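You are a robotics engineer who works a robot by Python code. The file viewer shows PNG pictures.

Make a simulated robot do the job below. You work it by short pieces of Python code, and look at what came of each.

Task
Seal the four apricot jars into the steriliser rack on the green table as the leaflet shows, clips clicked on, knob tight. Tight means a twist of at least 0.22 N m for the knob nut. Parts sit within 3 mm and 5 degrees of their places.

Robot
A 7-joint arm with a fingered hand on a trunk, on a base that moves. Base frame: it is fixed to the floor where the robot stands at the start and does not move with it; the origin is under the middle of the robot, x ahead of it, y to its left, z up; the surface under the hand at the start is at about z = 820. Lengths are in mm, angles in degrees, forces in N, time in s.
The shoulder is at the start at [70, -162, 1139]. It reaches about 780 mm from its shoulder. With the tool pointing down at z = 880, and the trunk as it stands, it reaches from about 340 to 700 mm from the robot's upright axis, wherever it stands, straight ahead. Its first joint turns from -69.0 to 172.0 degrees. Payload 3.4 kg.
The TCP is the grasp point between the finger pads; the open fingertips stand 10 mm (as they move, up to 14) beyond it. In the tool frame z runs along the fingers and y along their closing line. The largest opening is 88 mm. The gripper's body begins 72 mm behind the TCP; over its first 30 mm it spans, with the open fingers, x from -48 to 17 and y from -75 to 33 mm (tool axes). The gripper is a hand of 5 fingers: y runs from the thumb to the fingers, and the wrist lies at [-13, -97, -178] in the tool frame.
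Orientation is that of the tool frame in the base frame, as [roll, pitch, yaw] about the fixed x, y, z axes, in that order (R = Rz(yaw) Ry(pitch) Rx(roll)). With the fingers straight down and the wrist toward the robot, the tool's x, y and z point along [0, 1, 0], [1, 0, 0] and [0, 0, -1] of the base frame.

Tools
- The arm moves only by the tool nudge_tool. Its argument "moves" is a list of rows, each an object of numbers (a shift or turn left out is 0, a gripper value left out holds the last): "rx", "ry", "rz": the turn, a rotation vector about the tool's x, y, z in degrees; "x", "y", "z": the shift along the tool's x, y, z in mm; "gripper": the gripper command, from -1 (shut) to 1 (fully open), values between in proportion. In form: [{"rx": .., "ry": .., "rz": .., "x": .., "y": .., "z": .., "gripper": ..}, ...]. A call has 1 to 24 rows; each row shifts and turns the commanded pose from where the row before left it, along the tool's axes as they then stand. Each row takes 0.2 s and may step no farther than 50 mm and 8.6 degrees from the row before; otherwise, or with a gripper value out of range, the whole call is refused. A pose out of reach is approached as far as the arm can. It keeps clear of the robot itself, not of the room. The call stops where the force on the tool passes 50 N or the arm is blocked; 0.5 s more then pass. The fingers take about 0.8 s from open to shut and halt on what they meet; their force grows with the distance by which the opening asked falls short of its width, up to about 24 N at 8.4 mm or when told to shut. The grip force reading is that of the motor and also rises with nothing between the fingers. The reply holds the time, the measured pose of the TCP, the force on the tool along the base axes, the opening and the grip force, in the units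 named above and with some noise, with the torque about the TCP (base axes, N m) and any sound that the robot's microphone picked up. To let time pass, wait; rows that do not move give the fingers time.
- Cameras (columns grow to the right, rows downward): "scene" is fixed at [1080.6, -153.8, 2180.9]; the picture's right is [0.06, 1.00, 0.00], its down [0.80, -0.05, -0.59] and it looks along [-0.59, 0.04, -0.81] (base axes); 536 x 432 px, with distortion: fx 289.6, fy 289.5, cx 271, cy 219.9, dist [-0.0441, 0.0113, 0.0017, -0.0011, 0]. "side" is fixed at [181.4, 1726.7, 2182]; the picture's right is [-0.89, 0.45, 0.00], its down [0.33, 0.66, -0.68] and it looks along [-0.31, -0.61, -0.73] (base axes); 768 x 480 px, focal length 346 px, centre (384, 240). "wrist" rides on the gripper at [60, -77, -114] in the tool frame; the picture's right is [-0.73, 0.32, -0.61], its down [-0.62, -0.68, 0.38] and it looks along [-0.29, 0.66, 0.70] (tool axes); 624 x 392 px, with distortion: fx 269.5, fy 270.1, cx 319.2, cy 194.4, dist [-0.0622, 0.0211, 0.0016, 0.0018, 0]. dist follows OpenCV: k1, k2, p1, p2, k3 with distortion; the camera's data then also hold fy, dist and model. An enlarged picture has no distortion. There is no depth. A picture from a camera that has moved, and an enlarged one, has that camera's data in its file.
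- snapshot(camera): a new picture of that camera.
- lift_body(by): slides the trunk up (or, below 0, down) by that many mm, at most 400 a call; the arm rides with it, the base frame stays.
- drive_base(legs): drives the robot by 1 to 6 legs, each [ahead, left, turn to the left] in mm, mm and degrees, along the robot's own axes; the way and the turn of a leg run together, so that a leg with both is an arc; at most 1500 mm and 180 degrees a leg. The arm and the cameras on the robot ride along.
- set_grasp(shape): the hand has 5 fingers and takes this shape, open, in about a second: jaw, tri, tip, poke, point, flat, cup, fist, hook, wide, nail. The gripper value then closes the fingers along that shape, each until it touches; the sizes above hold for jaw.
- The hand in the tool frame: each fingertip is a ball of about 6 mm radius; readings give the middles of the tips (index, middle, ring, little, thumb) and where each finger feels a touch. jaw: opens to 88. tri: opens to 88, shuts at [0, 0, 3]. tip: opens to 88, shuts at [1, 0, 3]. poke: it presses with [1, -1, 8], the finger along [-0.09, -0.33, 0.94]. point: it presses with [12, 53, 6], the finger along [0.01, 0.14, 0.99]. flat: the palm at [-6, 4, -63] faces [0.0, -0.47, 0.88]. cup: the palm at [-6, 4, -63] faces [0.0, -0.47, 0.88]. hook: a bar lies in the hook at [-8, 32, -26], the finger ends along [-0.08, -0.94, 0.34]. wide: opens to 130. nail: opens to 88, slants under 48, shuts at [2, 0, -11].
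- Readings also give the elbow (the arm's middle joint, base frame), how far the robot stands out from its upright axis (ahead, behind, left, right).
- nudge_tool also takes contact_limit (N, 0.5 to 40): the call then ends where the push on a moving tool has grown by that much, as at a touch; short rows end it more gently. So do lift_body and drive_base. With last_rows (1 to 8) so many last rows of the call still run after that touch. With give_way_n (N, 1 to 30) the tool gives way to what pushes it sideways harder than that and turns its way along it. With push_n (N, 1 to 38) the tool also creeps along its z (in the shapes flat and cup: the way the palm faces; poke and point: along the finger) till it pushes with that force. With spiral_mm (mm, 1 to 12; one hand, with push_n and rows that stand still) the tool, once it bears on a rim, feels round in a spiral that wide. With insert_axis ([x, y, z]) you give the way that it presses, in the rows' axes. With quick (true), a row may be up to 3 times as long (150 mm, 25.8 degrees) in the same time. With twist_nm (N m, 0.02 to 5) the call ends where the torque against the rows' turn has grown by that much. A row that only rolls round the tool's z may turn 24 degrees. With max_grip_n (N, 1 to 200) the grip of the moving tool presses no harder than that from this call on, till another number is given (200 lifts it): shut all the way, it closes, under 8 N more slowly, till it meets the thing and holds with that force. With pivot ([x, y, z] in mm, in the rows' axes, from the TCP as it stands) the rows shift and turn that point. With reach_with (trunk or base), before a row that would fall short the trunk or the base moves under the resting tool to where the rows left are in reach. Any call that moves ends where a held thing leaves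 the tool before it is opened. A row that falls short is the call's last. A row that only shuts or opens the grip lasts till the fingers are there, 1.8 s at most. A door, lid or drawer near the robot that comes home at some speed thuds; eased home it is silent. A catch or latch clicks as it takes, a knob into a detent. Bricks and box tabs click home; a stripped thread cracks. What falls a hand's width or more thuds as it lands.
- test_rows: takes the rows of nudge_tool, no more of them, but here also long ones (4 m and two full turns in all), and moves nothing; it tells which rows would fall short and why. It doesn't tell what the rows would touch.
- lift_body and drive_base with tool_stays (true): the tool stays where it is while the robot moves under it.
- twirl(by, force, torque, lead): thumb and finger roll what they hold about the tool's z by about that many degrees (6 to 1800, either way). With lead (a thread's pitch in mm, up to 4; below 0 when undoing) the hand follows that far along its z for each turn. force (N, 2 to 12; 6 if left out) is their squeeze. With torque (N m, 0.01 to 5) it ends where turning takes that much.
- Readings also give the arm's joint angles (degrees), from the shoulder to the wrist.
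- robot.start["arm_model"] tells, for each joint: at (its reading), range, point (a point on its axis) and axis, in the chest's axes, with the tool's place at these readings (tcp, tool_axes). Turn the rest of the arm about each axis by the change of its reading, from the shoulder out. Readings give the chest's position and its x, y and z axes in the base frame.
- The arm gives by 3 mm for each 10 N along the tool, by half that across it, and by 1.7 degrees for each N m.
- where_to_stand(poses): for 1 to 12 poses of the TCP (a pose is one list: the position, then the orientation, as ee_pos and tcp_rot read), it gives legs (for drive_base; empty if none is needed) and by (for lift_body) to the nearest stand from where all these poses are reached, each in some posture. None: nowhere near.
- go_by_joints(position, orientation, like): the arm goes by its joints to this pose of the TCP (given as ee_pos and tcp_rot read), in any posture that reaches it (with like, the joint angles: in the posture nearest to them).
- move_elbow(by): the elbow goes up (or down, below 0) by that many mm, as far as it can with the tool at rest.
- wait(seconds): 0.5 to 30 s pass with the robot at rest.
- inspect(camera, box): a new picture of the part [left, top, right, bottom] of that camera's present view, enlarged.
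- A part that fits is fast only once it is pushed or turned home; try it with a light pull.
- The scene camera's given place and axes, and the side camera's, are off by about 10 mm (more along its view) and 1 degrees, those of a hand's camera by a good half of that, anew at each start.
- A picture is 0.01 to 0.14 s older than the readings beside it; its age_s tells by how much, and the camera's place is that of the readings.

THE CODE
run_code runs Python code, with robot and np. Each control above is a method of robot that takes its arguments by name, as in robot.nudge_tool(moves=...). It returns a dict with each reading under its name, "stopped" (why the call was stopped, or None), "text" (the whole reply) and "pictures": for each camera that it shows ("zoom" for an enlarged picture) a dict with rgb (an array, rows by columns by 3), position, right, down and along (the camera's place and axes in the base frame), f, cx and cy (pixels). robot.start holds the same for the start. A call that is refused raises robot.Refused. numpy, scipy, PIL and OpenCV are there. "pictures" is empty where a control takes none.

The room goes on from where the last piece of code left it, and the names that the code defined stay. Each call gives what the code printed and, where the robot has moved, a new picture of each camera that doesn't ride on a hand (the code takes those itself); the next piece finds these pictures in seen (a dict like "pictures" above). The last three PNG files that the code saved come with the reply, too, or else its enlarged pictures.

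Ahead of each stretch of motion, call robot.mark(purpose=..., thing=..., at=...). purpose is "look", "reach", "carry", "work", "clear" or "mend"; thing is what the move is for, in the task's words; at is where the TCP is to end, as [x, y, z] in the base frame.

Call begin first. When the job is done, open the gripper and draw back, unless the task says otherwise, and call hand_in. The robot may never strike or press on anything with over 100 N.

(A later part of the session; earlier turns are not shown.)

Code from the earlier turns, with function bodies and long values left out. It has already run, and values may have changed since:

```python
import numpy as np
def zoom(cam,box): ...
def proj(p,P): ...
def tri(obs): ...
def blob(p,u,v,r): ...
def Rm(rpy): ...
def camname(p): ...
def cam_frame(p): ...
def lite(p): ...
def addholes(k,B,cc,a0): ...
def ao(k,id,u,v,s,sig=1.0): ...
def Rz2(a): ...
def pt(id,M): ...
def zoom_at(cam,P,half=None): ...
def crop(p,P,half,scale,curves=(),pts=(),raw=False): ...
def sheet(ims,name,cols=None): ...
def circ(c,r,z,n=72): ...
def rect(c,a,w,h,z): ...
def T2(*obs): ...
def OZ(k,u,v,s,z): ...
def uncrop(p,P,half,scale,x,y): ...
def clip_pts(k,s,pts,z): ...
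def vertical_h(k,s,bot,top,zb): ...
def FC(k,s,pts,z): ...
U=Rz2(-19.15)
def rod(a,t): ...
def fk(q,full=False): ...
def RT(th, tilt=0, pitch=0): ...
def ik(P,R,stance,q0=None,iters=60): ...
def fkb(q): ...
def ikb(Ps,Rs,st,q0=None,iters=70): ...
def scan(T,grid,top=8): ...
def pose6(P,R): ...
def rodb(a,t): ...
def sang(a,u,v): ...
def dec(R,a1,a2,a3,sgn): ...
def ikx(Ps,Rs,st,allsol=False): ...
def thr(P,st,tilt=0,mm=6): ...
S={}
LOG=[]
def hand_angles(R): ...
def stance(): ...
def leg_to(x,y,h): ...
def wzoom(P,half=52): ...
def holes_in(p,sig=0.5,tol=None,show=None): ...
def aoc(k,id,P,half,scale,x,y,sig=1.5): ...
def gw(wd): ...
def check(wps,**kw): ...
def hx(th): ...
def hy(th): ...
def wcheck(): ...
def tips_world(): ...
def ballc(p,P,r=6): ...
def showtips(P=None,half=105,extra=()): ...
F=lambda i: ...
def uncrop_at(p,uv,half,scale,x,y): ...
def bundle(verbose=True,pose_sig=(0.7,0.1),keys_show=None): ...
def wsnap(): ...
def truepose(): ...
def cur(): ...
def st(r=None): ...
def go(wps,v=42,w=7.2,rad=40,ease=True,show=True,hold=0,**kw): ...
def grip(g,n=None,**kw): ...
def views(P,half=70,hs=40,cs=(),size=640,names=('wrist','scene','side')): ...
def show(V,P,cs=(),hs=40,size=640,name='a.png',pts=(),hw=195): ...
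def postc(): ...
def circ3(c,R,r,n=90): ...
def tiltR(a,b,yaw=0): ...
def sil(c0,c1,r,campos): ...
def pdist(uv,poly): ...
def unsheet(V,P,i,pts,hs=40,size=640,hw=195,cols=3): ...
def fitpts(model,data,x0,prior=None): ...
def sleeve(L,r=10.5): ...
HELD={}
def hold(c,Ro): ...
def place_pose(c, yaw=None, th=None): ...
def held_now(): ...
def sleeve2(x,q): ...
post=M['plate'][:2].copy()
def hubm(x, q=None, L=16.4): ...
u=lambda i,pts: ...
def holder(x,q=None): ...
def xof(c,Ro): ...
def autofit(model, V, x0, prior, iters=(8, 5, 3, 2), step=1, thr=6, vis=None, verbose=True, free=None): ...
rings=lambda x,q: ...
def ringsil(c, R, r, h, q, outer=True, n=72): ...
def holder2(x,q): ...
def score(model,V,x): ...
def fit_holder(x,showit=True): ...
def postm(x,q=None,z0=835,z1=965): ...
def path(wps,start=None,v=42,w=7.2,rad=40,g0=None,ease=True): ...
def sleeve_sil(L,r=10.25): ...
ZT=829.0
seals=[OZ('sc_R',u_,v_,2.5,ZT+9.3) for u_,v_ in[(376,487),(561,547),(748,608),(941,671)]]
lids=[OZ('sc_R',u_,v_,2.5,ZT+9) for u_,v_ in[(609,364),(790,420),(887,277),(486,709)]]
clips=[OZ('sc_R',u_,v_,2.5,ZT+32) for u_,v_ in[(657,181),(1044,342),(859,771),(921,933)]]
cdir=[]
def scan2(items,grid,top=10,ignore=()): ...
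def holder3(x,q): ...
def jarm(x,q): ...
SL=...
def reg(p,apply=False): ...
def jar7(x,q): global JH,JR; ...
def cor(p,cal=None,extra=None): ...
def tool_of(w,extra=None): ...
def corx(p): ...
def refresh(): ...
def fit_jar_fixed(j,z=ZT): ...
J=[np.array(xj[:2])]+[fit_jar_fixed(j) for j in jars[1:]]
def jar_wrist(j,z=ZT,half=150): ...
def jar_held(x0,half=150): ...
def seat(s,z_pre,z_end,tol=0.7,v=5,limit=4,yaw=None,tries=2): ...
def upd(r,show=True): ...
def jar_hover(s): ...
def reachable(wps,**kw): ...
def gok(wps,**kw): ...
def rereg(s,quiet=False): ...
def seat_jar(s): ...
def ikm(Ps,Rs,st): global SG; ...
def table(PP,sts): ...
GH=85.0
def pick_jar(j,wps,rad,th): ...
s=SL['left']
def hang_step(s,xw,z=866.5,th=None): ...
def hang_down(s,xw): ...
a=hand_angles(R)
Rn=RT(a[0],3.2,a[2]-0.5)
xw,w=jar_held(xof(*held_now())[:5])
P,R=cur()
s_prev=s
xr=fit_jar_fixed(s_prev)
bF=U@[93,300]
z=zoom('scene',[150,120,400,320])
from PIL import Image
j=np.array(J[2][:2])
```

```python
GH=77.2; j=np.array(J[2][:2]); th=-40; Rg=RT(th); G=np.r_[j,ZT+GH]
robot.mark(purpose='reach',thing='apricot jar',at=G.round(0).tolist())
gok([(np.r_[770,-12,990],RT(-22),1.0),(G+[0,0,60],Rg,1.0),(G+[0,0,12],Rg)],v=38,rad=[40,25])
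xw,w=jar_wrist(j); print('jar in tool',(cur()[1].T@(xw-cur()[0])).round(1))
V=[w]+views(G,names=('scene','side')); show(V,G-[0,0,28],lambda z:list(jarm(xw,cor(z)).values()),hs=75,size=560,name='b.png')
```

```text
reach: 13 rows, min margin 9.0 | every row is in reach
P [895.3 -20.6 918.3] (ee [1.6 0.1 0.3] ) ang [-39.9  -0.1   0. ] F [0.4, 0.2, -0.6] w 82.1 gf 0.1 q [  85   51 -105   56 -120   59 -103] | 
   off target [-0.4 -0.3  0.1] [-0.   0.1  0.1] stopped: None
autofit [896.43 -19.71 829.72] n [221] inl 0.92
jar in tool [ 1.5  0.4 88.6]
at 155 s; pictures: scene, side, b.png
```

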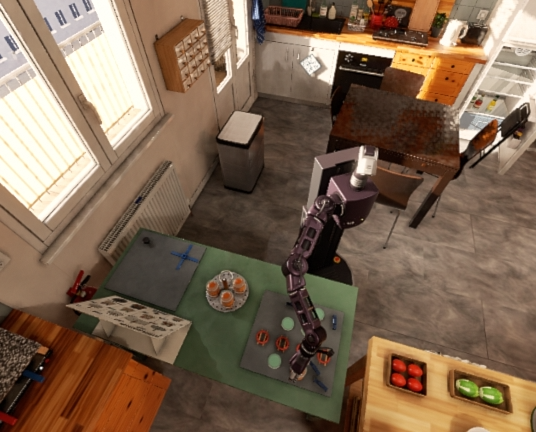

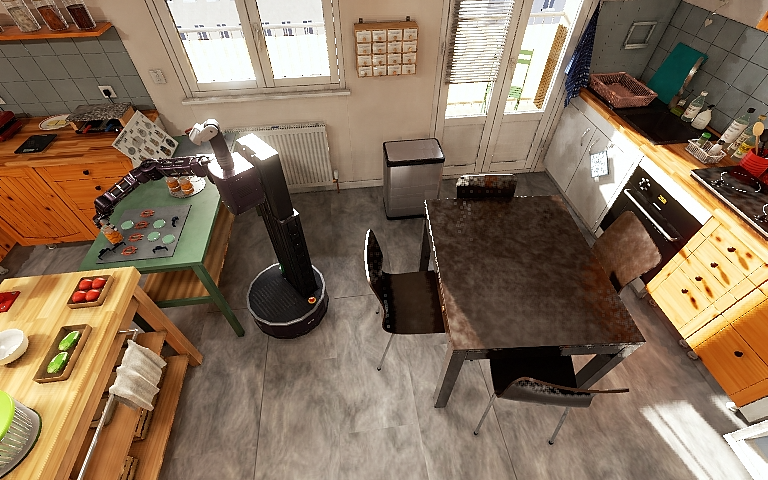

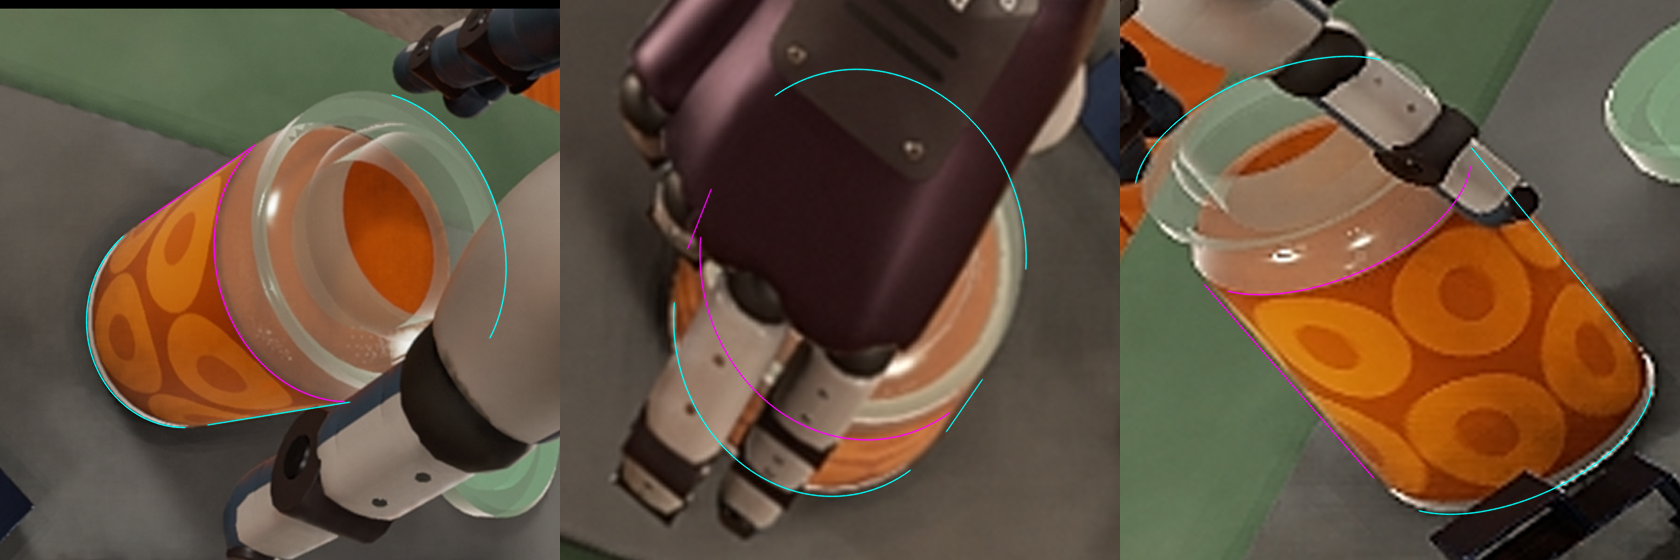

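```python
G=np.r_[xw[:2],xw[2]+76.8]; go([(G,Rg)],v=6,show=False)
xw,w=jar_wrist(xw); print('jar in tool',(cur()[1].T@(xw-cur()[0])).round(1))
grip(-1,14)
xw,w=jar_held([*xw,0,0]); hold(xw[:3],tiltR(*xw[3:5]))
V=[w]+views(G,names=('scene','side')); show(V,G-[0,0,28],lambda z:list(jarm(xw,cor(z)).values()),hs=75,size=560,name='b.png')
print(S['text'])
```

```text
autofit [896.63 -19.56 829.23] n [199] inl 0.97
jar in tool [ 0.6 -0.3 77.5]
P [895.1 -19.  906.9] (ee [ 1.  -0.1 -0.2] ) ang [-39.8   0.    0.2] F [-0.7, 0.4, 0.1] w 56.1 gf 14.3 q [  84   50 -105   54 -120   58 -103] | mean force: [-0.25, 0.3, 0.0] | touch: [[7.0, 29.4, -16.3], [-7.6, 29.8, 5.2], -, -, [2.8, -27.0, 3.1]]
   tips [[6.8, 35.4, 5.4], [-8.6, 33.2, 3.5], [1.2, -30.5, 3.3]]
autofit [895.48 -18.93 829.68   0.46   0.9 ] n [177] inl 0.93
in hand [ 0.28  0.44 77.25] [ 0.004  0.014 -1.   ]
t: 158.1
ee_pos: [896.1, -19.1, 906.7]
tcp_rot: [-180.0, -0.1, 50.1]
force: [-0.7, 0.4, 0.1]
mean force: [-0.25, 0.3, 0.0]
ft_torque: [0.05, 0.06, 0.0]
gripper_width: 56.1
grasp_force: 14.3
shape: tri
fingertips: [[6.8, 35.4, 5.4], [-8.6, 33.2, 3.5], [-20.9, -6.1, -49.5], [-30.0, -7.1, -54.0], [1.2, -30.5, 3.3]]
touch: [[7.0, 29.4, -16.3], [-7.6, 29.8, 5.2], -, -, [2.8, -27.0, 3.1]]
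joint angles: [83.7, 50.3, -104.8, 54.2, -119.7, 57.7, -102.9]
elbow: [572.0, -25.2, 1163.6]
joints allow a turn about the tool's z of: [30.0, -40.0]
trunk travel left (down, up): [-679.0, 261.0]
robot x, y, heading: [183.8, 252.5, 17.0]
stands out: [638.0, 261.0, 261.0, 531.0]
chest position: [184.9, 251.7, 1196.4]
chest axes: [[0.955, 0.2965, -0.0008], [-0.2965, 0.955, 0.002], [0.0014, -0.0017, 1.0]]
at 158 s; pictures: scene, side, b.png
```

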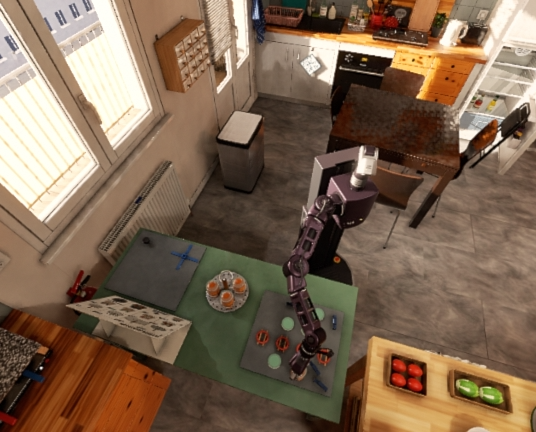

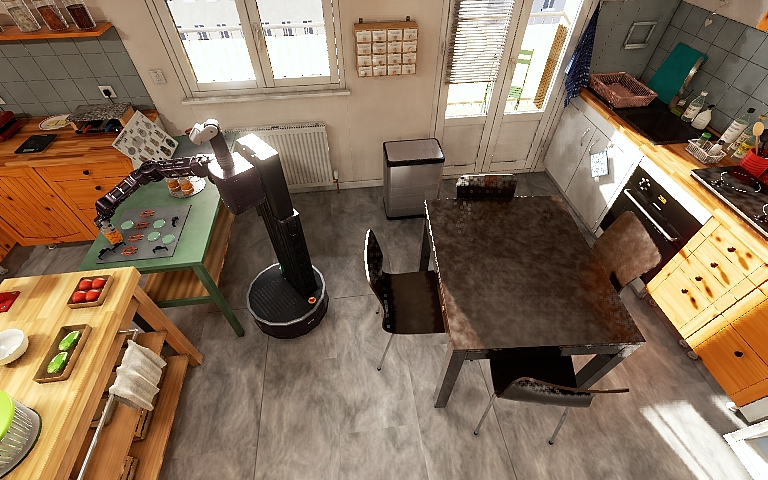

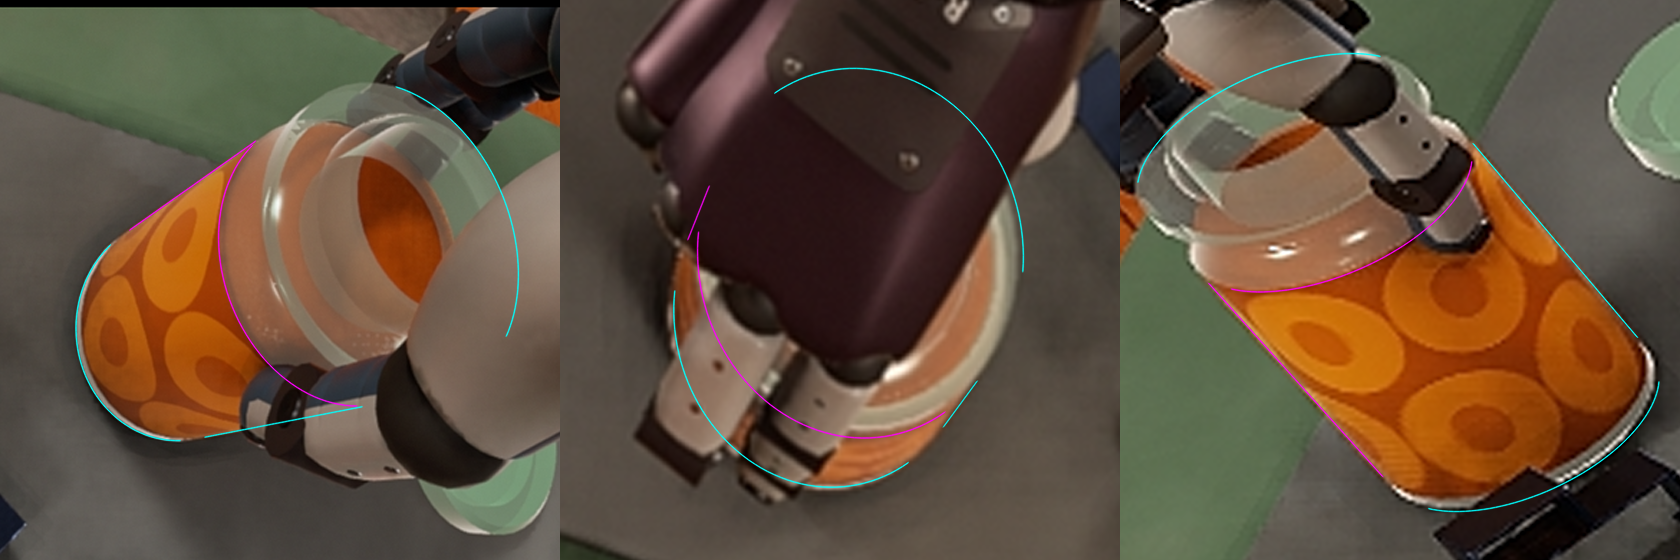

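```python
s=SL['near']; P,R=cur()
wps=[(P+[0,0,60],R),place_pose([570,-150,900],th=-58),place_pose([412,-252,895],th=-74),place_pose([*s,888],th=-80),place_pose([*s,873],th=-80)]
rows,poses,_=path(wps,v=36,rad=[30,80,60,12])
C=np.array([p+R_@HELD['c'] for p,R_ in poses]); print(np.c_[C,np.linalg.norm(C[:,:2]-SL['left'],axis=1),np.linalg.norm(C[:,:2]-post,axis=1)].round(0))
print(reachable(wps,v=36,rad=[30,80,60,12]))
```

```text
[[ 895.  -19.  839.  463.  494.]
 [ 895.  -19.  860.  463.  494.]
 [ 881.  -25.  888.  448.  479.]
 [ 848.  -38.  891.  413.  446.]
 [ 815.  -51.  892.  379.  413.]
 [ 783.  -64.  893.  345.  380.]
 [ 750.  -77.  894.  311.  348.]
 [ 717.  -91.  895.  277.  317.]
 [ 685. -104.  896.  244.  286.]
 [ 652. -117.  897.  212.  257.]
 [ 619. -131.  898.  180.  229.]
 [ 587. -146.  899.  150.  202.]
 [ 556. -162.  899.  121.  177.]
 [ 525. -179.  898.   95.  155.]
 [ 495. -198.  898.   75.  138.]
 [ 465. -218.  897.   70.  127.]
 [ 438. -240.  895.   77.  122.]
 [ 426. -272.  893.   82.  109.]
 [ 437. -305.  891.   79.   84.]
 [ 448. -329.  889.   83.   68.]
 [ 453. -341.  882.   88.   62.]
 [ 453. -341.  875.   88.   62.]
 [ 453. -341.  873.   88.   62.]]
  reach: 23 rows, min margin -0.0 | would fall short: row 9, 10, 11, 12, 13, 14, 15, 16, 17 (row 9: joint 3, 6 at its end (1 is at the shoulder); short by 34.0 mm and 2.0 degrees; another posture of the arm reaches the last pose; with r
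False
at 158 s; pictures: scene, side
```

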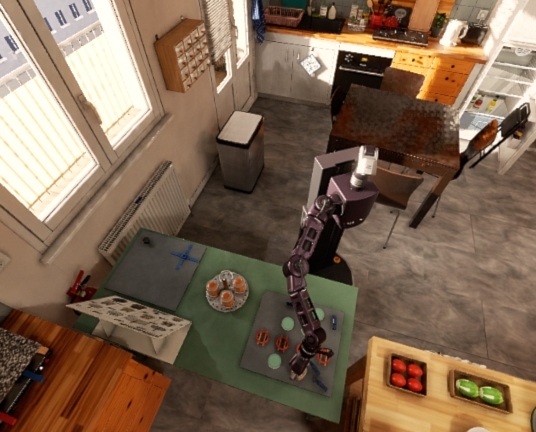

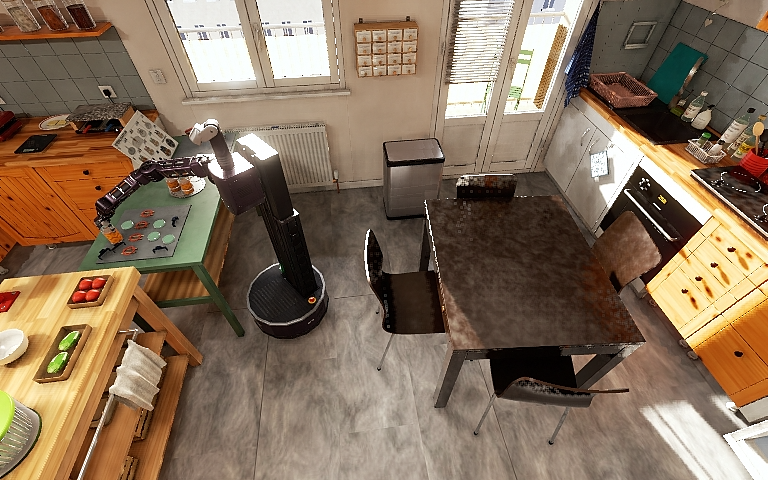

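```python
for t1,t2,t3,zz in [(-35,-45,-65,890),(-30,-45,-60,890),(-40,-50,-70,880),(-25,-40,-60,885),(-35,-55,-75,878)]:
    wps=[(P+[0,0,55],R),place_pose([570,-140,zz],th=t1),place_pose([408,-245,zz],th=t2),place_pose([*s,zz],th=t3),place_pose([*s,873],th=t3)]
    print(t1,t2,t3,zz); reachable(wps,v=36,rad=[30,80,60,8])
    rows,poses,_=path(wps,v=36,rad=[30,80,60,8]); q,_,m=ikm([p[0] for p in poses],[p[1] for p in poses],stance()); print(m.round(0))
```

```text
-35 -45 -65 890
  reach: 23 rows, min margin 4.0 | every row is in reach
[18. 21. 22. 20. 17. 15. 11. 11. 16. 20. 16. 13. 11. 11. 10.  6.  4.  6. 10. 13. 16. 16. 17.]
-30 -45 -60 890
  reach: 23 rows, min margin 4.0 | every row is in reach
[18. 21. 22. 21. 18. 15. 13. 13. 18. 21. 17. 14. 12. 12. 10.  6.  4.  5. 10. 13. 15. 16. 16.]
-40 -50 -70 880
  reach: 23 rows, min margin 6.0 | every row is in reach
[18. 21. 22. 20. 17. 14. 11.  8. 12. 17. 16. 13. 11. 10. 11.  9.  6.  7. 11. 14. 16. 17. 17.]
-25 -40 -60 885
  reach: 23 rows, min margin 4.0 | every row is in reach
[18. 21. 22. 21. 19. 17. 14. 17. 22. 21. 17. 15. 14. 13. 10.  6.  4.  6. 10. 13. 15. 16. 16.]
-35 -55 -75 878
  reach: 23 rows, min margin 7.0 | every row is in reach
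[18. 21. 22. 20. 18. 15. 12. 10. 16. 21. 17. 14. 12. 11. 11.  9.  7.  8. 11. 15. 17. 18. 18.]
at 158 s; pictures: scene, side
```

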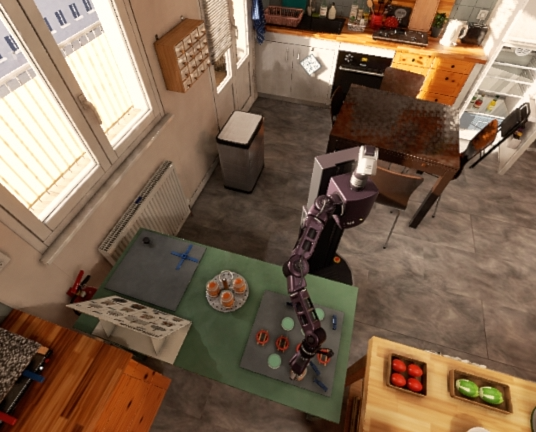

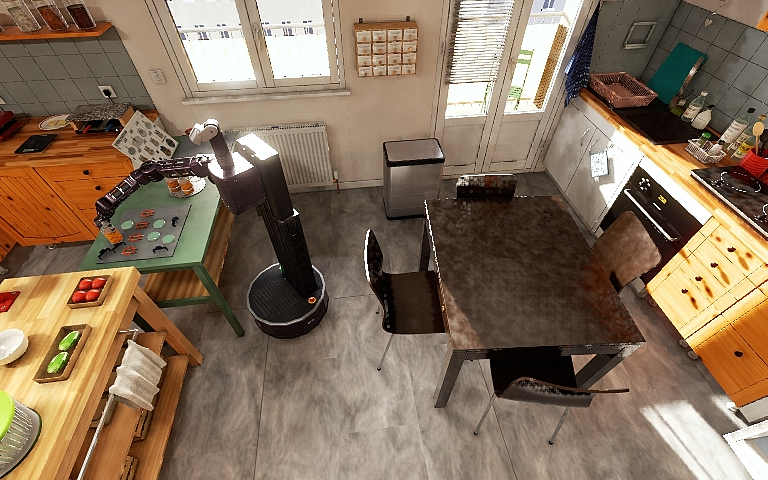

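```python
zz=881
wps=[(P+[0,0,55],R),place_pose([570,-128,zz],th=-35),place_pose([404,-243,zz],th=-55),place_pose([*s,zz],th=-75),place_pose([*s,873],th=-75)]
rows,poses,_=path(wps,v=36,rad=[30,80,60,8]); C=np.array([p+R_@HELD['c'] for p,R_ in poses]); print('min gap to left jar',(np.linalg.norm(C[:,:2]-SL['left'],axis=1)).min()-58,len(rows))
robot.mark(purpose='carry',thing='apricot jar',at=[453,-341,906])
gok(wps,v=36,rad=[30,80,60,8])
xw=jar_hover(s)
```

```text
min gap to left jar 22.16692595237322 23
  reach: 23 rows, min margin 6.0 | every row is in reach
P [ 451.2 -337.7  947.7] (ee [1.2 0.4 0.9] ) ang [-75.3   0.5  -1.1] F [-1.3, -0.5, -2.7] w 48.7 gf 13.6 q [  67  133 -102  108 -129   48  -88] | touch: [[7.0, 32.8, -1.6], [-6.1, 28.0, 3.7], -, -, [0.5, -23.8, -0.7]]
   off target [-1.   2.1 -2.6] [-0.2 -0.3 -0.2] stopped: None
holes 7 median offset px [-3.1 -1.6] f 364.1
  reg [-1.18 -0.18  0.88  0.    0.01 -0.  ] rms 0.12
   prior [0.49 0.2  0.72]
autofit [ 451.87 -335.33  868.86    6.15    0.59] n [170] inl 0.65
   expected [ 450.9  -339.71  870.6    -0.17   -0.32] slot [ 453.2  -341.15]
in hand [ 2.31 -3.58 78.93] [-0.008  0.125 -0.992]
at 164 s; pictures: scene, side, a.png
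```

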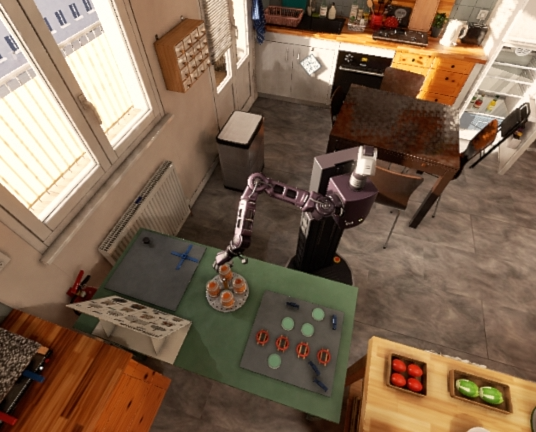

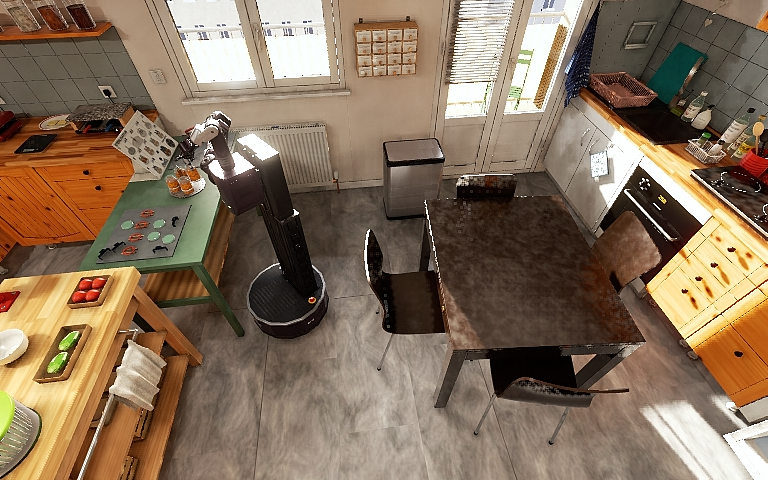

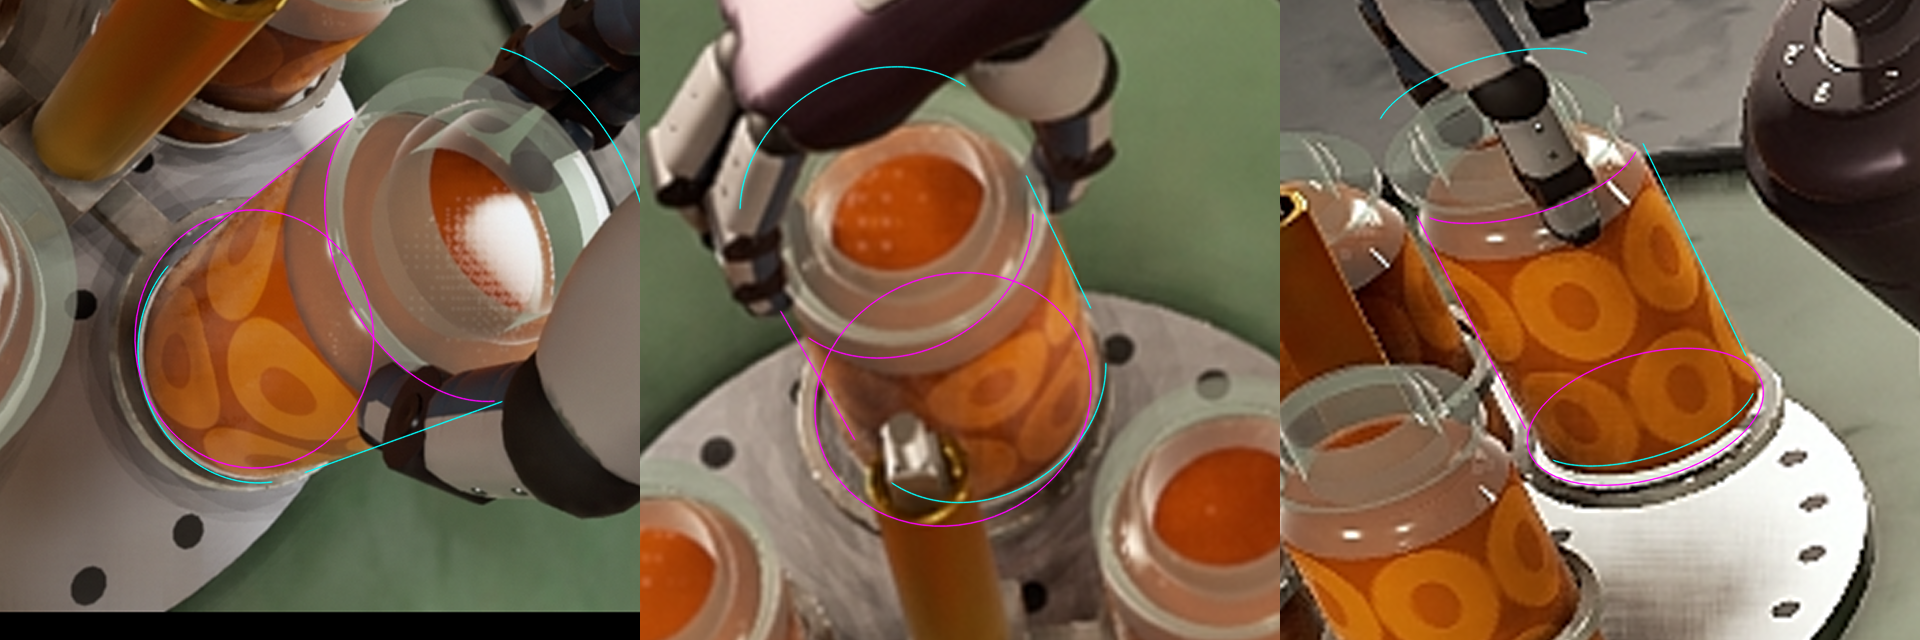

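```python
P,R=cur()
w=wzoom(np.r_[s,915],150)
for z0 in (860,863):
    xw=autofit(jarm,[w],[452,-338,z0,2,0],[4,4,3,4,4],iters=(16,10,6,3,2))
V=[w]+views(xw[:3]+[0,0,30],names=('scene','side'))
xa=autofit(jarm,V,xw,[4,4,3,4,4],iters=(8,6,3,2))
show(V,xw[:3]+[0,0,30],lambda z:list(jarm(xw,cor(z)).values())+[circ(s,30.4,863.4)],hs=85)
print(S['text']); print(LOG[-1]==S['text'])
```

```text
autofit [ 450.79 -338.23  862.21    1.03    1.85] n [203] inl 0.85
autofit [ 450.79 -338.23  862.22    1.04    1.85] n [202] inl 0.85
autofit [ 450.85 -338.16  862.28    1.04    1.88] n [199, 211, 229] inl 0.79
t: 164.0
ee_pos: [452.4, -337.3, 948.6]
tcp_rot: [178.7, -0.5, 14.7]
force: [-1.3, -0.5, -2.7]
ft_torque: [-0.02, -0.02, 0.02]
gripper_width: 48.7
grasp_force: 13.6
shape: tri
fingertips: [[6.7, 34.2, 3.6], [-8.5, 30.3, 3.2], [-21.1, -3.2, -54.9], [-31.8, -3.8, -58.8], [-0.4, -26.1, 1.8]]
touch: [[7.0, 32.8, -1.6], [-6.1, 28.0, 3.7], -, -, [0.5, -23.8, -0.7]]
joint angles: [66.6, 133.0, -102.0, 107.5, -129.3, 48.5, -87.5]
elbow: [200.4, -167.0, 1262.2]
joints allow a turn about the tool's z of: [110.0, -30.0]
trunk travel left (down, up): [-679.0, 261.0]
robot x, y, heading: [183.8, 252.5, 17.0]
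stands out: [261.0, 261.0, 261.0, 701.0]
chest position: [181.7, 251.2, 1191.9]
chest axes: [[0.9551, 0.2964, 0.0011], [-0.2964, 0.9551, 0.0031], [-0.0001, -0.0033, 1.0]]
True
at 164 s; pictures: a.png
```

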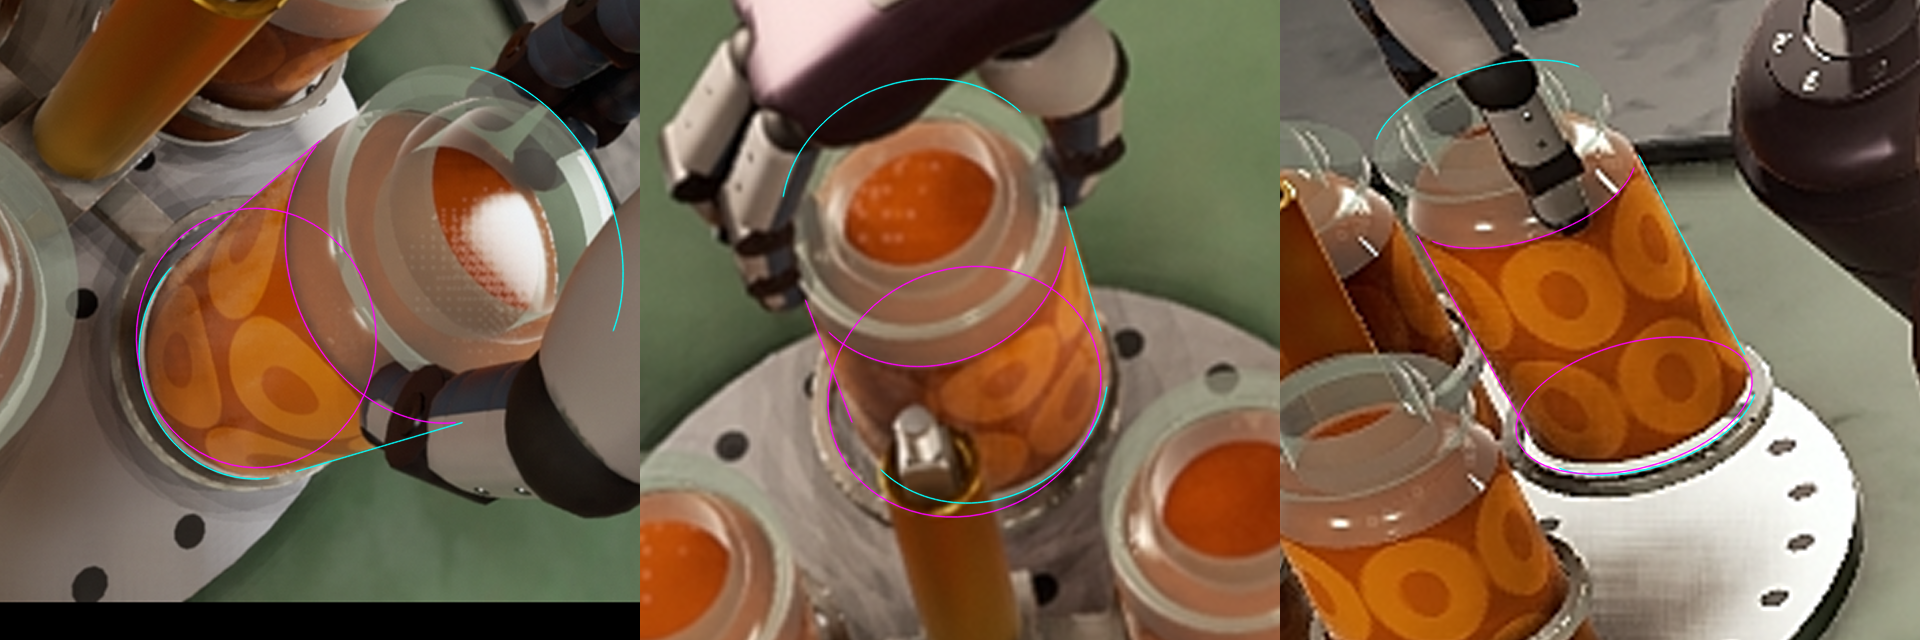

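```python
hold(xw[:3],tiltR(*xw[3:5]))
P,R=cur(); up=tiltR(*xw[3:5])[:,2]; top=xw[:3]+85*up; e=xw[:2]-s
A=P+np.r_[-.85*e,1.0]; B=P+np.r_[.9*(s-top[:2])-.2*e,836-xw[2]]; C=B+[0,0,-11]
go([(A,R),(A+[0,0,-5],R),(B,R),(C,R)],v=4,rad=[1,1,3],contact_limit=4.5)
Pc=np.r_[s,880]; V=views(Pc,150); x=autofit(jarm,V[1:],[*s,max(829.3,cur()[0][2]-86),0,0],[2,2,1.5,2,2],iters=(8,5,3,2)); print('  slot',s.round(2))
show(V,Pc,lambda z:list(jarm(x,cor(z)).values())+[circ(s,30.4,863.4)],hs=75)
```

```text
in hand [ 0.48 -1.17 85.61] [ 0.035  0.044 -0.998]
P [ 453.2 -338.9  915.5] (ee [0.2 0.2 0.7] ) ang [-75.1   0.6  -0.9] F [0.0, -0.7, -3.2] w 48.7 gf 14.0 q [  70  130 -108  105 -134   47  -84] | touch: [[6.8, 31.5, -1.6], [-6.7, 27.9, 4.9], -, -, [0.7, -24.4, -0.5]] | stopped in row 12: the force on the tool changed by as much as was asked; the commanded pose now lies on the row's line, as far along as the tool got
   off target [3.6 1.  4.9] [ 0.1 -0.   0.1] stopped: stopped in row 12: the force on the tool changed by as much as was asked; the commanded pose now lies on the row's line, as far along as the tool got
autofit [ 452.82 -340.9   829.9     0.63    1.81] n [201, 236] inl 0.57
  slot [ 453.2  -341.15]
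at 167 s; pictures: scene, side, a.png
```

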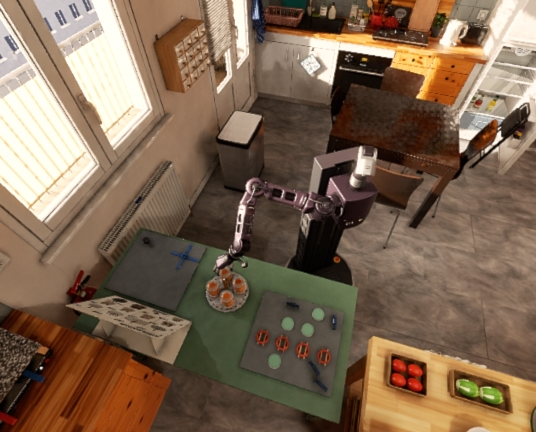

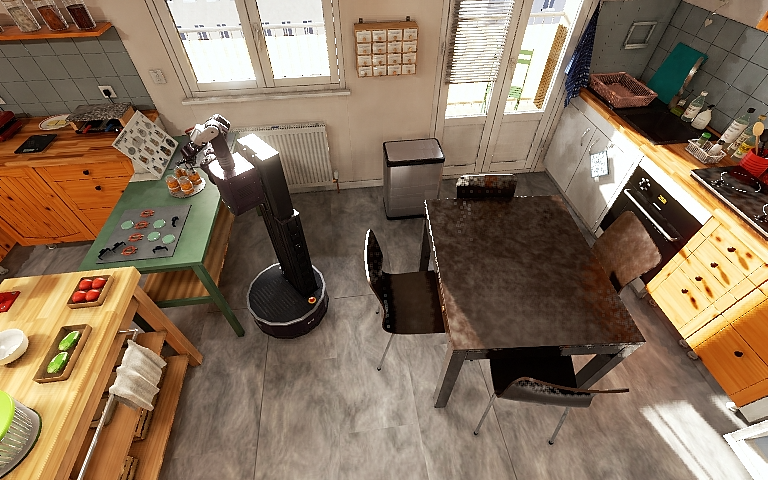

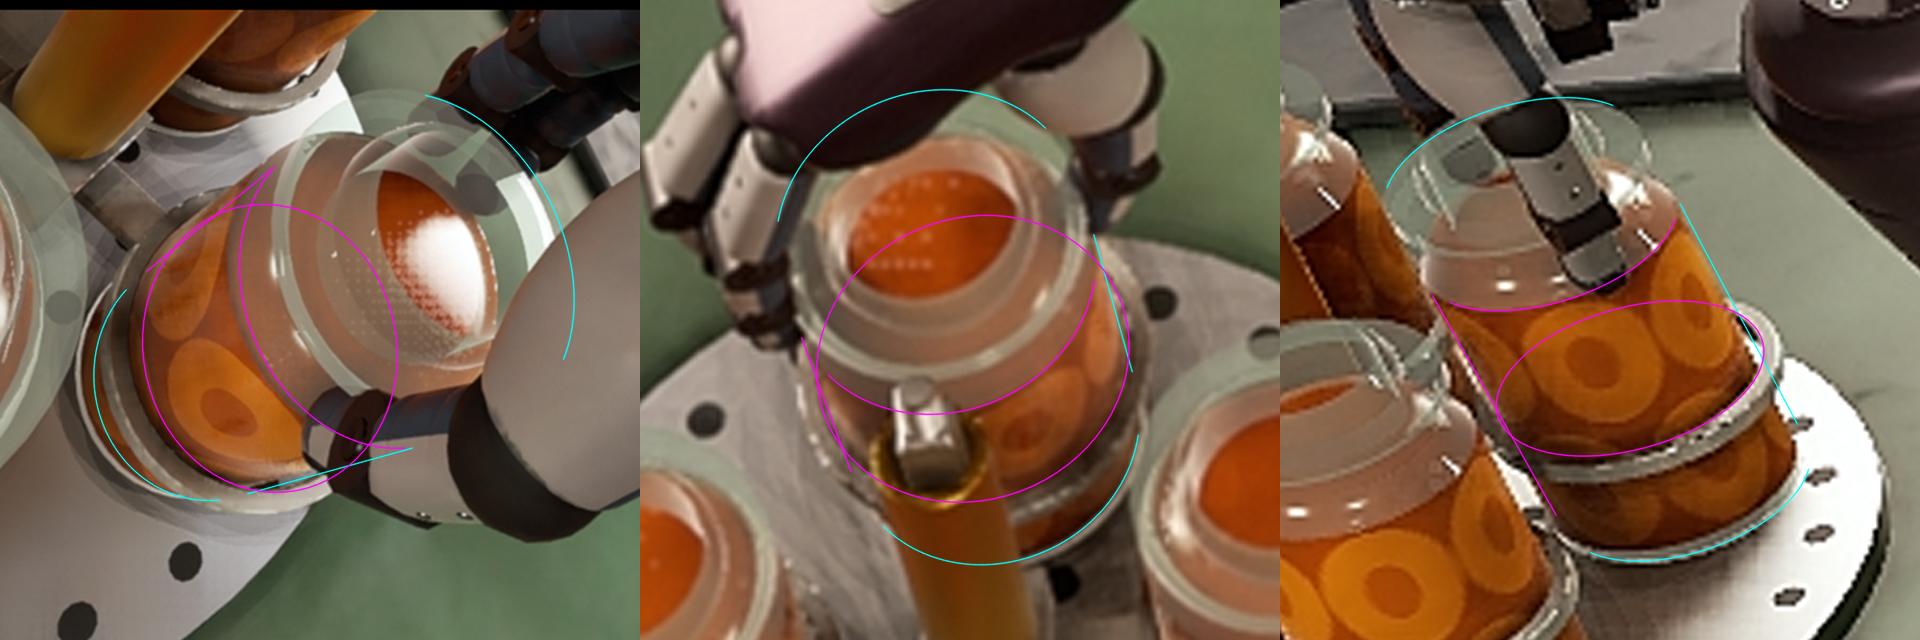

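```python
import re,ast
rec=[]
for t in LOG:
    d=dict(l.split(': ',1) for l in t.split('\n') if ': ' in l)
    if d.get('shape')=='tri' and float(d['grasp_force'])<1.5:
        f=np.array(ast.literal_eval(d['fingertips'])); rec.append(np.r_[float(d['gripper_width']),f[0],f[1],f[4],f[2]])
rec=np.array(rec); print(rec[np.argsort(rec[:,0])].round(1)[::2])
for i,s_ in enumerate(seals): print(i,np.round(s_,1),thr(np.r_[s_[:2],840],stance()),'|',thr(np.r_[s_[:2],900],stance()))
for k in SL: print(k,thr(np.r_[SL[k],932],stance()),'|',thr(np.r_[SL[k],990],stance()))
```

```text
[[ 39.9   6.3  26.3   4.1  -8.   25.3   2.6   0.  -25.8   2.1 -21.4  -6.2 -45.8]
 [ 48.8   7.7  30.4   3.   -6.7  30.7   2.6  -0.2 -31.4   1.5 -21.8  -6.6 -47.3]
 [ 48.9   8.2  29.1   2.9  -7.   30.3   3.2   0.2 -30.7   2.6 -20.6  -4.8 -46.3]
 [ 75.1   8.   42.4   2.3  -7.4  42.9   3.2  -0.1 -44.4   3.  -21.9  -6.  -47.5]
 [ 76.9   7.2  44.    2.5  -6.6  43.9   3.9  -0.5 -45.5   2.8 -21.5  -6.9 -45.6]
 [ 79.    7.   48.2   3.2  -6.6  43.9   3.9  -0.5 -45.5   2.8 -20.4  -7.3 -48. ]
 [ 80.5   7.1  46.2   3.6  -7.   45.9   4.4   0.  -47.    1.5 -20.1  -6.8 -46.9]
 [ 80.5   7.1  46.2   3.6  -7.   45.9   4.4   0.  -47.    1.5 -20.1  -6.8 -46.9]
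 [ 82.1   7.1  45.4   4.   -7.5  50.1   2.9   0.3 -50.    0.2 -21.5  -6.9 -45.6]
 [ 86.    7.   48.2   2.9  -7.2  49.9   3.1  -0.3 -51.    1.2 -20.1  -6.8 -46.9]
 [ 86.2   7.4  48.8   2.4  -7.1  49.7   3.2  -0.2 -49.7   0.8 -21.   -6.3 -46.5]
 [ 87.    7.   45.8   3.7  -7.1  50.7   3.7   0.6 -50.    1.3 -20.9  -5.8 -46.4]]
0 [ 743.7 -166.2  838.3] -115..-5 | -90..-5
1 [775.  -77.1 838.3] -105..10 | -80..10
2 [806.   10.9 838.3] -95..20 | -75..20
3 [837.3  99.4 838.3] -80..25 | -75..25
far -105..-30 | -95..-30
left -105..-20 55..60 | -100..-25
near -130..-35 35..35 | -120..-40
right -125..-45 | -115..-45
at 167 s; pictures: none, as the robot has not moved
```

```python
PP=[('s%d'%i,np.r_[s_[:2],840]) for i,s_ in enumerate(seals)]+[('s0hi',np.r_[seals[0][:2],880])]+[('l%d'%i,np.r_[l[:2],840]) for i,l in enumerate(lids)]+[('c%d'%i,np.r_[l[:2],858]) for i,l in enumerate(clips)]+[(k,np.r_[SL[k],932]) for k in SL]+[(k+'H',np.r_[SL[k],975]) for k in SL]
table(PP,[(91,299,17,1193),(105,130,6,1193),(105,170,6,1193),(105,200,6,1193),(105,170,15,1193),(105,200,17,1193),(105,160,0,1193)])
print(cdir)
```

```text
(91,299,17,1193)    (105,130,6,1193)    (105,170,6,1193)    (105,200,6,1193)    (105,170,15,1193)   (105,200,17,1193)   (105,160,0,1193)   
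s0     -120..-5            -100..20            -105..15            -110..10            -110..15            -110..10            -95..15            
s1     -110..10            -80..25             -90..20             -95..20             -95..25             -100..20            -75..20            
s2     -100..20            -50..25             -60..25             -70..25             -80..30             -90..30             -45..25            
s3     -85..25             -                   -20..25             -40..25             -45..30             -60..30             -                  
s0hi   -110..-5            -95..20             -100..15            -100..10            -95..15             -95..10             -95..15            
l0     -85..-5 15..20      -90..40             -95..40             -100..35            -95..40             -80..35             -95..40            
l1     -95..35             -80..45             -85..45             -90..45             -85..45             -90..45             -80..40            
l2     -30..-10 5..50      -80..60             -85..60             -90..60             -85..60             -80..60             -80..60            
l3     -70..-10            -25..0              -40..5              -50..0              -60..5              -70..5              -                  
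c0     -30..-30 -5..35     -100..-100 -90..60  -35..55             -30..50             -20..55             -20..-15 15..45     -100..55           
c1     -70..55             -60..55             -70..60             -75..60             -70..60             -75..60             -60..55            
c2     -60..10             -                   -                   -                   -20..15             -40..15             -                  
c3     -                   -                   -                   -                   -                   -                   -                  
far    -110..-30           -50..5              -65..-5             -70..-10            -75..-5             -85..-10            -70..-40 -30..0    
left   -110..-20 55..60    -45..15             -55..5              -65..0              -70..5              -80..0              -45..10            
near   -135..-35 35..40    -70..0              -80..-5             -90..-15            -95..-10            -110..-20 50..60    -70..-5            
right  -130..-40           -75..-10            -85..-15            -90..-20            -100..-20           -110..-25           -70..-10           
farH   -100..-30           -50..0              -55..-5             -65..-10            -70..-5             -80..-15            -55..0             
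leftH  -105..-25           -45..10             -55..5              -60..0              -65..0              -75..-5             -45..5             
nearH  -125..-35           -65..-5             -75..-10            -85..-15            -90..-15            -105..-20           -65..-5            
rightH -120..-45           -70..-10            -75..-15            -85..-20            -90..-20            -100..-25           -65..-15           
[np.float64(72.97223870252843), np.float64(-9.791690711906385), np.float64(34.13461736905659), np.float64(48.92916199929867)]
at 167 s; pictures: none, as the robot has not moved
```

```python
def sealm(x,q):
    R=tiltR(x[3],x[4]) if len(x)>3 else np.eye(3); c=np.array(x[:3])
    return {'o':ringsil(c,R,28,3,q,True),'i':ringsil(c,R,21.15,3,q,False)}
P,R=cur(); s3=np.array(seals[3]); th=-76; Rg=RT(th); G=np.r_[s3[:2],841]
wps=[(P+[0,0,45],R,gw(76)),(np.r_[470,-270,975],RT(-60)),(np.r_[600,-120,955],RT(-40),gw(70)),(np.r_[780,50,915],RT(-55)),(G+[0,0,40],Rg),(G+[0,0,16],Rg)]
print(reachable(wps,rad=[20,50,80,60,15]))
rows,poses,_=path(wps,rad=[20,50,80,60,15]); q,_,m=ikm([p[0] for p in poses],[p[1] for p in poses],stance()); print(m.round(0))
print(np.array([np.r_[p[0],np.linalg.norm(p[0][:2]-post),hand_angles(p[1])[0]] for p in poses]).round(0)[:9])
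```

```text
reach: 23 rows, min margin 1.0 | would fall short: row 18, 19, 20, 21, 22 (row 18: joint 1, 2 at its end (1 is at the shoulder); short by 7.0 mm and 1.0 degrees; another posture of the arm reaches the last pose; with reach_with the r
False
[21. 20. 18. 16. 13. 12. 13. 17. 15. 14. 15. 12.  1.  1.  4.  6.  8.  8.  8.  7.  8.  9.  9.]
[[ 453. -339.  919.   62.  -75.]
 [ 453. -339.  929.   62.  -75.]
 [ 453. -339.  944.   62.  -75.]
 [ 454. -335.  956.   61.  -75.]
 [ 460. -310.  967.   60.  -69.]
 [ 472. -277.  972.   72.  -62.]
 [ 494. -243.  971.   94.  -56.]
 [ 521. -212.  967.  123.  -52.]
 [ 547. -181.  963.  157.  -48.]]
at 167 s; pictures: scene, side
```

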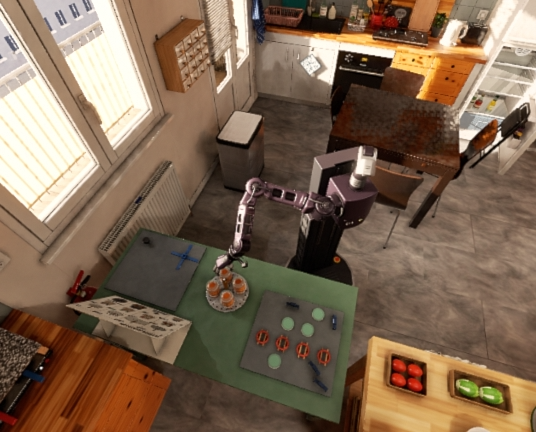

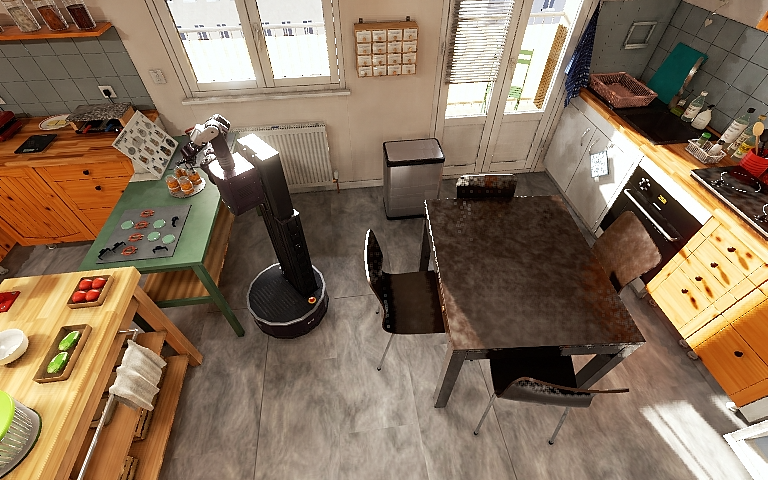

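```python
def tr(wps,**kw):
    rows=path(wps,**kw)[0]
    if len(rows)>24: kw2=dict(kw); kw2['v']=48; kw2['w']=8.3; rows=path(wps,**kw2)[0]
    return robot.test_rows(moves=rows[:24])['text']
for th in (-76,-72,-68):
  for mid in ((780,50,915,-55),(800,30,880,-40),(790,60,880,-65)):
    Rg=RT(th)
    wps=[(P+[0,0,45],R,gw(76)),(np.r_[470,-270,970],RT(-60)),(np.r_[620,-130,940],RT(-40),gw(70)),(np.r_[mid[:3]],RT(mid[3])),(G+[0,0,25],Rg),(G,Rg)]
    print(th,mid,tr(wps,rad=[20,50,80,60,15])[:420])
```

```text
-76 (780, 50, 915, -55) every row is in reach
fingertips at the last pose, as now bent (base frame): [[854.0, 66.0, 837.0], [838.0, 67.0, 837.0], [818.0, 95.0, 896.0], [808.0, 94.0, 900.0], [832.0, 124.0, 839.0]]
-76 (800, 30, 880, -40) every row is in reach
fingertips at the last pose, as now bent (base frame): [[853.0, 67.0, 837.0], [838.0, 67.0, 837.0], [817.0, 96.0, 896.0], [808.0, 94.0, 900.0], [832.0, 124.0, 839.0]]
-76 (790, 60, 880, -65) every row is in reach
fingertips at the last pose, as now bent (base frame): [[853.0, 66.0, 837.0], [838.0, 67.0, 837.0], [817.0, 95.0, 896.0], [808.0, 94.0, 900.0], [832.0, 124.0, 839.0]]
-72 (780, 50, 915, -55) every row is in reach
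fingertips at the last pose, as now bent (base frame): [[856.0, 67.0, 838.0], [840.0, 67.0, 838.0], [818.0, 94.0, 897.0], [808.0, 92.0, 901.0], [830.0, 123.0, 840.0]]
-72 (800, 30, 880, -40) every row is in reach
fingertips at the last pose, as now bent (base frame): [[856.0, 67.0, 837.0], [840.0, 67.0, 838.0], [818.0, 94.0, 897.0], [808.0, 92.0, 901.0], [830.0, 123.0, 840.0]]
-72 (790, 60, 880, -65) every row is in reach
fingertips at the last pose, as now bent (base frame): [[856.0, 67.0, 837.0], [840.0, 67.0, 837.0], [818.0, 94.0, 896.0], [808.0, 92.0, 900.0], [830.0, 123.0, 839.0]]
-68 (780, 50, 915, -55) every row is in reach
fingertips at the last pose, as now bent (base frame): [[858.0, 69.0, 838.0], [842.0, 67.0, 838.0], [818.0, 93.0, 897.0], [808.0, 90.0, 901.0], [829.0, 123.0, 840.0]]
-68 (800, 30, 880, -40) every row is in reach
fingertips at the last pose, as now bent (base frame): [[858.0, 69.0, 837.0], [842.0, 67.0, 837.0], [818.0, 93.0, 896.0], [808.0, 90.0, 900.0], [828.0, 123.0, 839.0]]
-68 (790, 60, 880, -65) every row is in reach
fingertips at the last pose, as now bent (base frame): [[858.0, 69.0, 837.0], [842.0, 67.0, 837.0], [818.0, 93.0, 896.0], [808.0, 90.0, 900.0], [829.0, 123.0, 839.0]]
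at 167 s; pictures: scene, side
```

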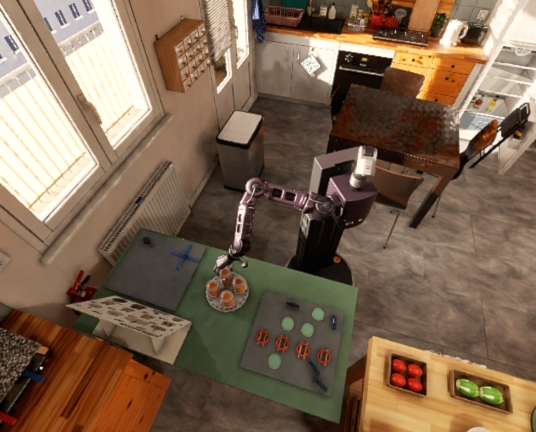

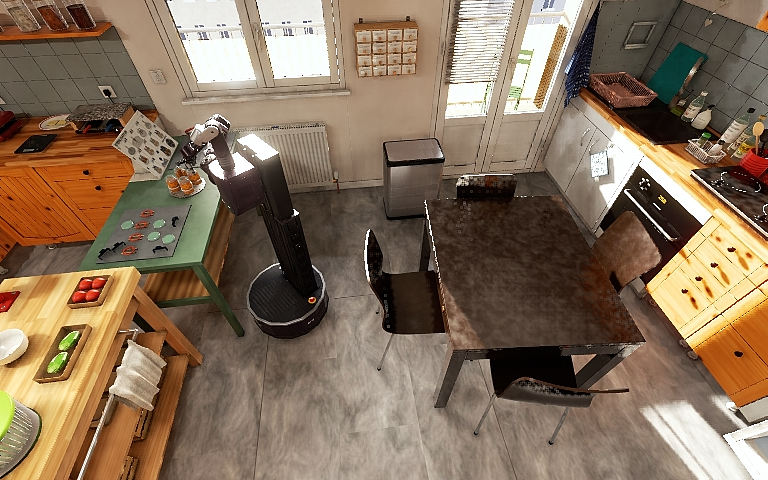

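```python
robot.mark(purpose='clear',thing='apricot jar',at=[453,-339,960])
grip(gw(74),200)
P,R=cur(); th=-73; Rg=RT(th)
wps=[(P+[0,0,48],R),(np.r_[468,-270,970],RT(-60)),(np.r_[620,-130,940],RT(-40),gw(70)),(np.r_[795,60,890],RT(-60)),(G+[0,0,34],RT(th+2),gw(66)),(G+[0,0,13],Rg)]
robot.mark(purpose='reach',thing='red seal',at=G.round(0).tolist())
gok(wps,rad=[20,50,80,50,15])
def seal_wrist(c,half=110,prior=(3,3,1)):
    w=wzoom(np.array(c[:3]),half); x=autofit(sealm,[w],list(c[:3]),list(prior),iters=(12,8,4,2)); print('   in tool',(cur()[1].T@(x-cur()[0])).round(1)); return x,w
x,w=seal_wrist(s3)
V=[w]+views(G,names=('scene','side')); show(V,x,lambda z:list(sealm(x,cor(z)).values()),hs=70,size=600)
```

```text
P [ 452.3 -338.4  915.1] (ee [ 0.9 -0.3  1.2] ) ang [-75.3   0.5  -1. ] F [-0.3, 0.0, -0.2] w 74.5 gf 0.1 q [  70  130 -108  105 -134   47  -84] | mean force: [-0.1, -0.01, -0.38]
   tips [[7.8, 42.5, 2.6], [-8.0, 43.1, 4.3], [0.1, -44.4, 3.3]]
  reach: 20 rows, min margin 4.0 | every row is in reach
P [837.2  99.1 855. ] (ee [ 1.1 -0.2  0.5] ) ang [-73.   -0.4   0.1] F [-0.3, 0.0, 0.1] w 65.5 gf 0.1 q [  87   31 -125   57 -106   77  -55] | 
   off target [-0.1 -0.3  1. ] [0.  0.4 0. ] stopped: None
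autofit [838.05 101.53 839.6 ] n [130] inl 0.58
   in tool [ 1.7 -2.  15.4]
at 174 s; pictures: scene, side, a.png
```

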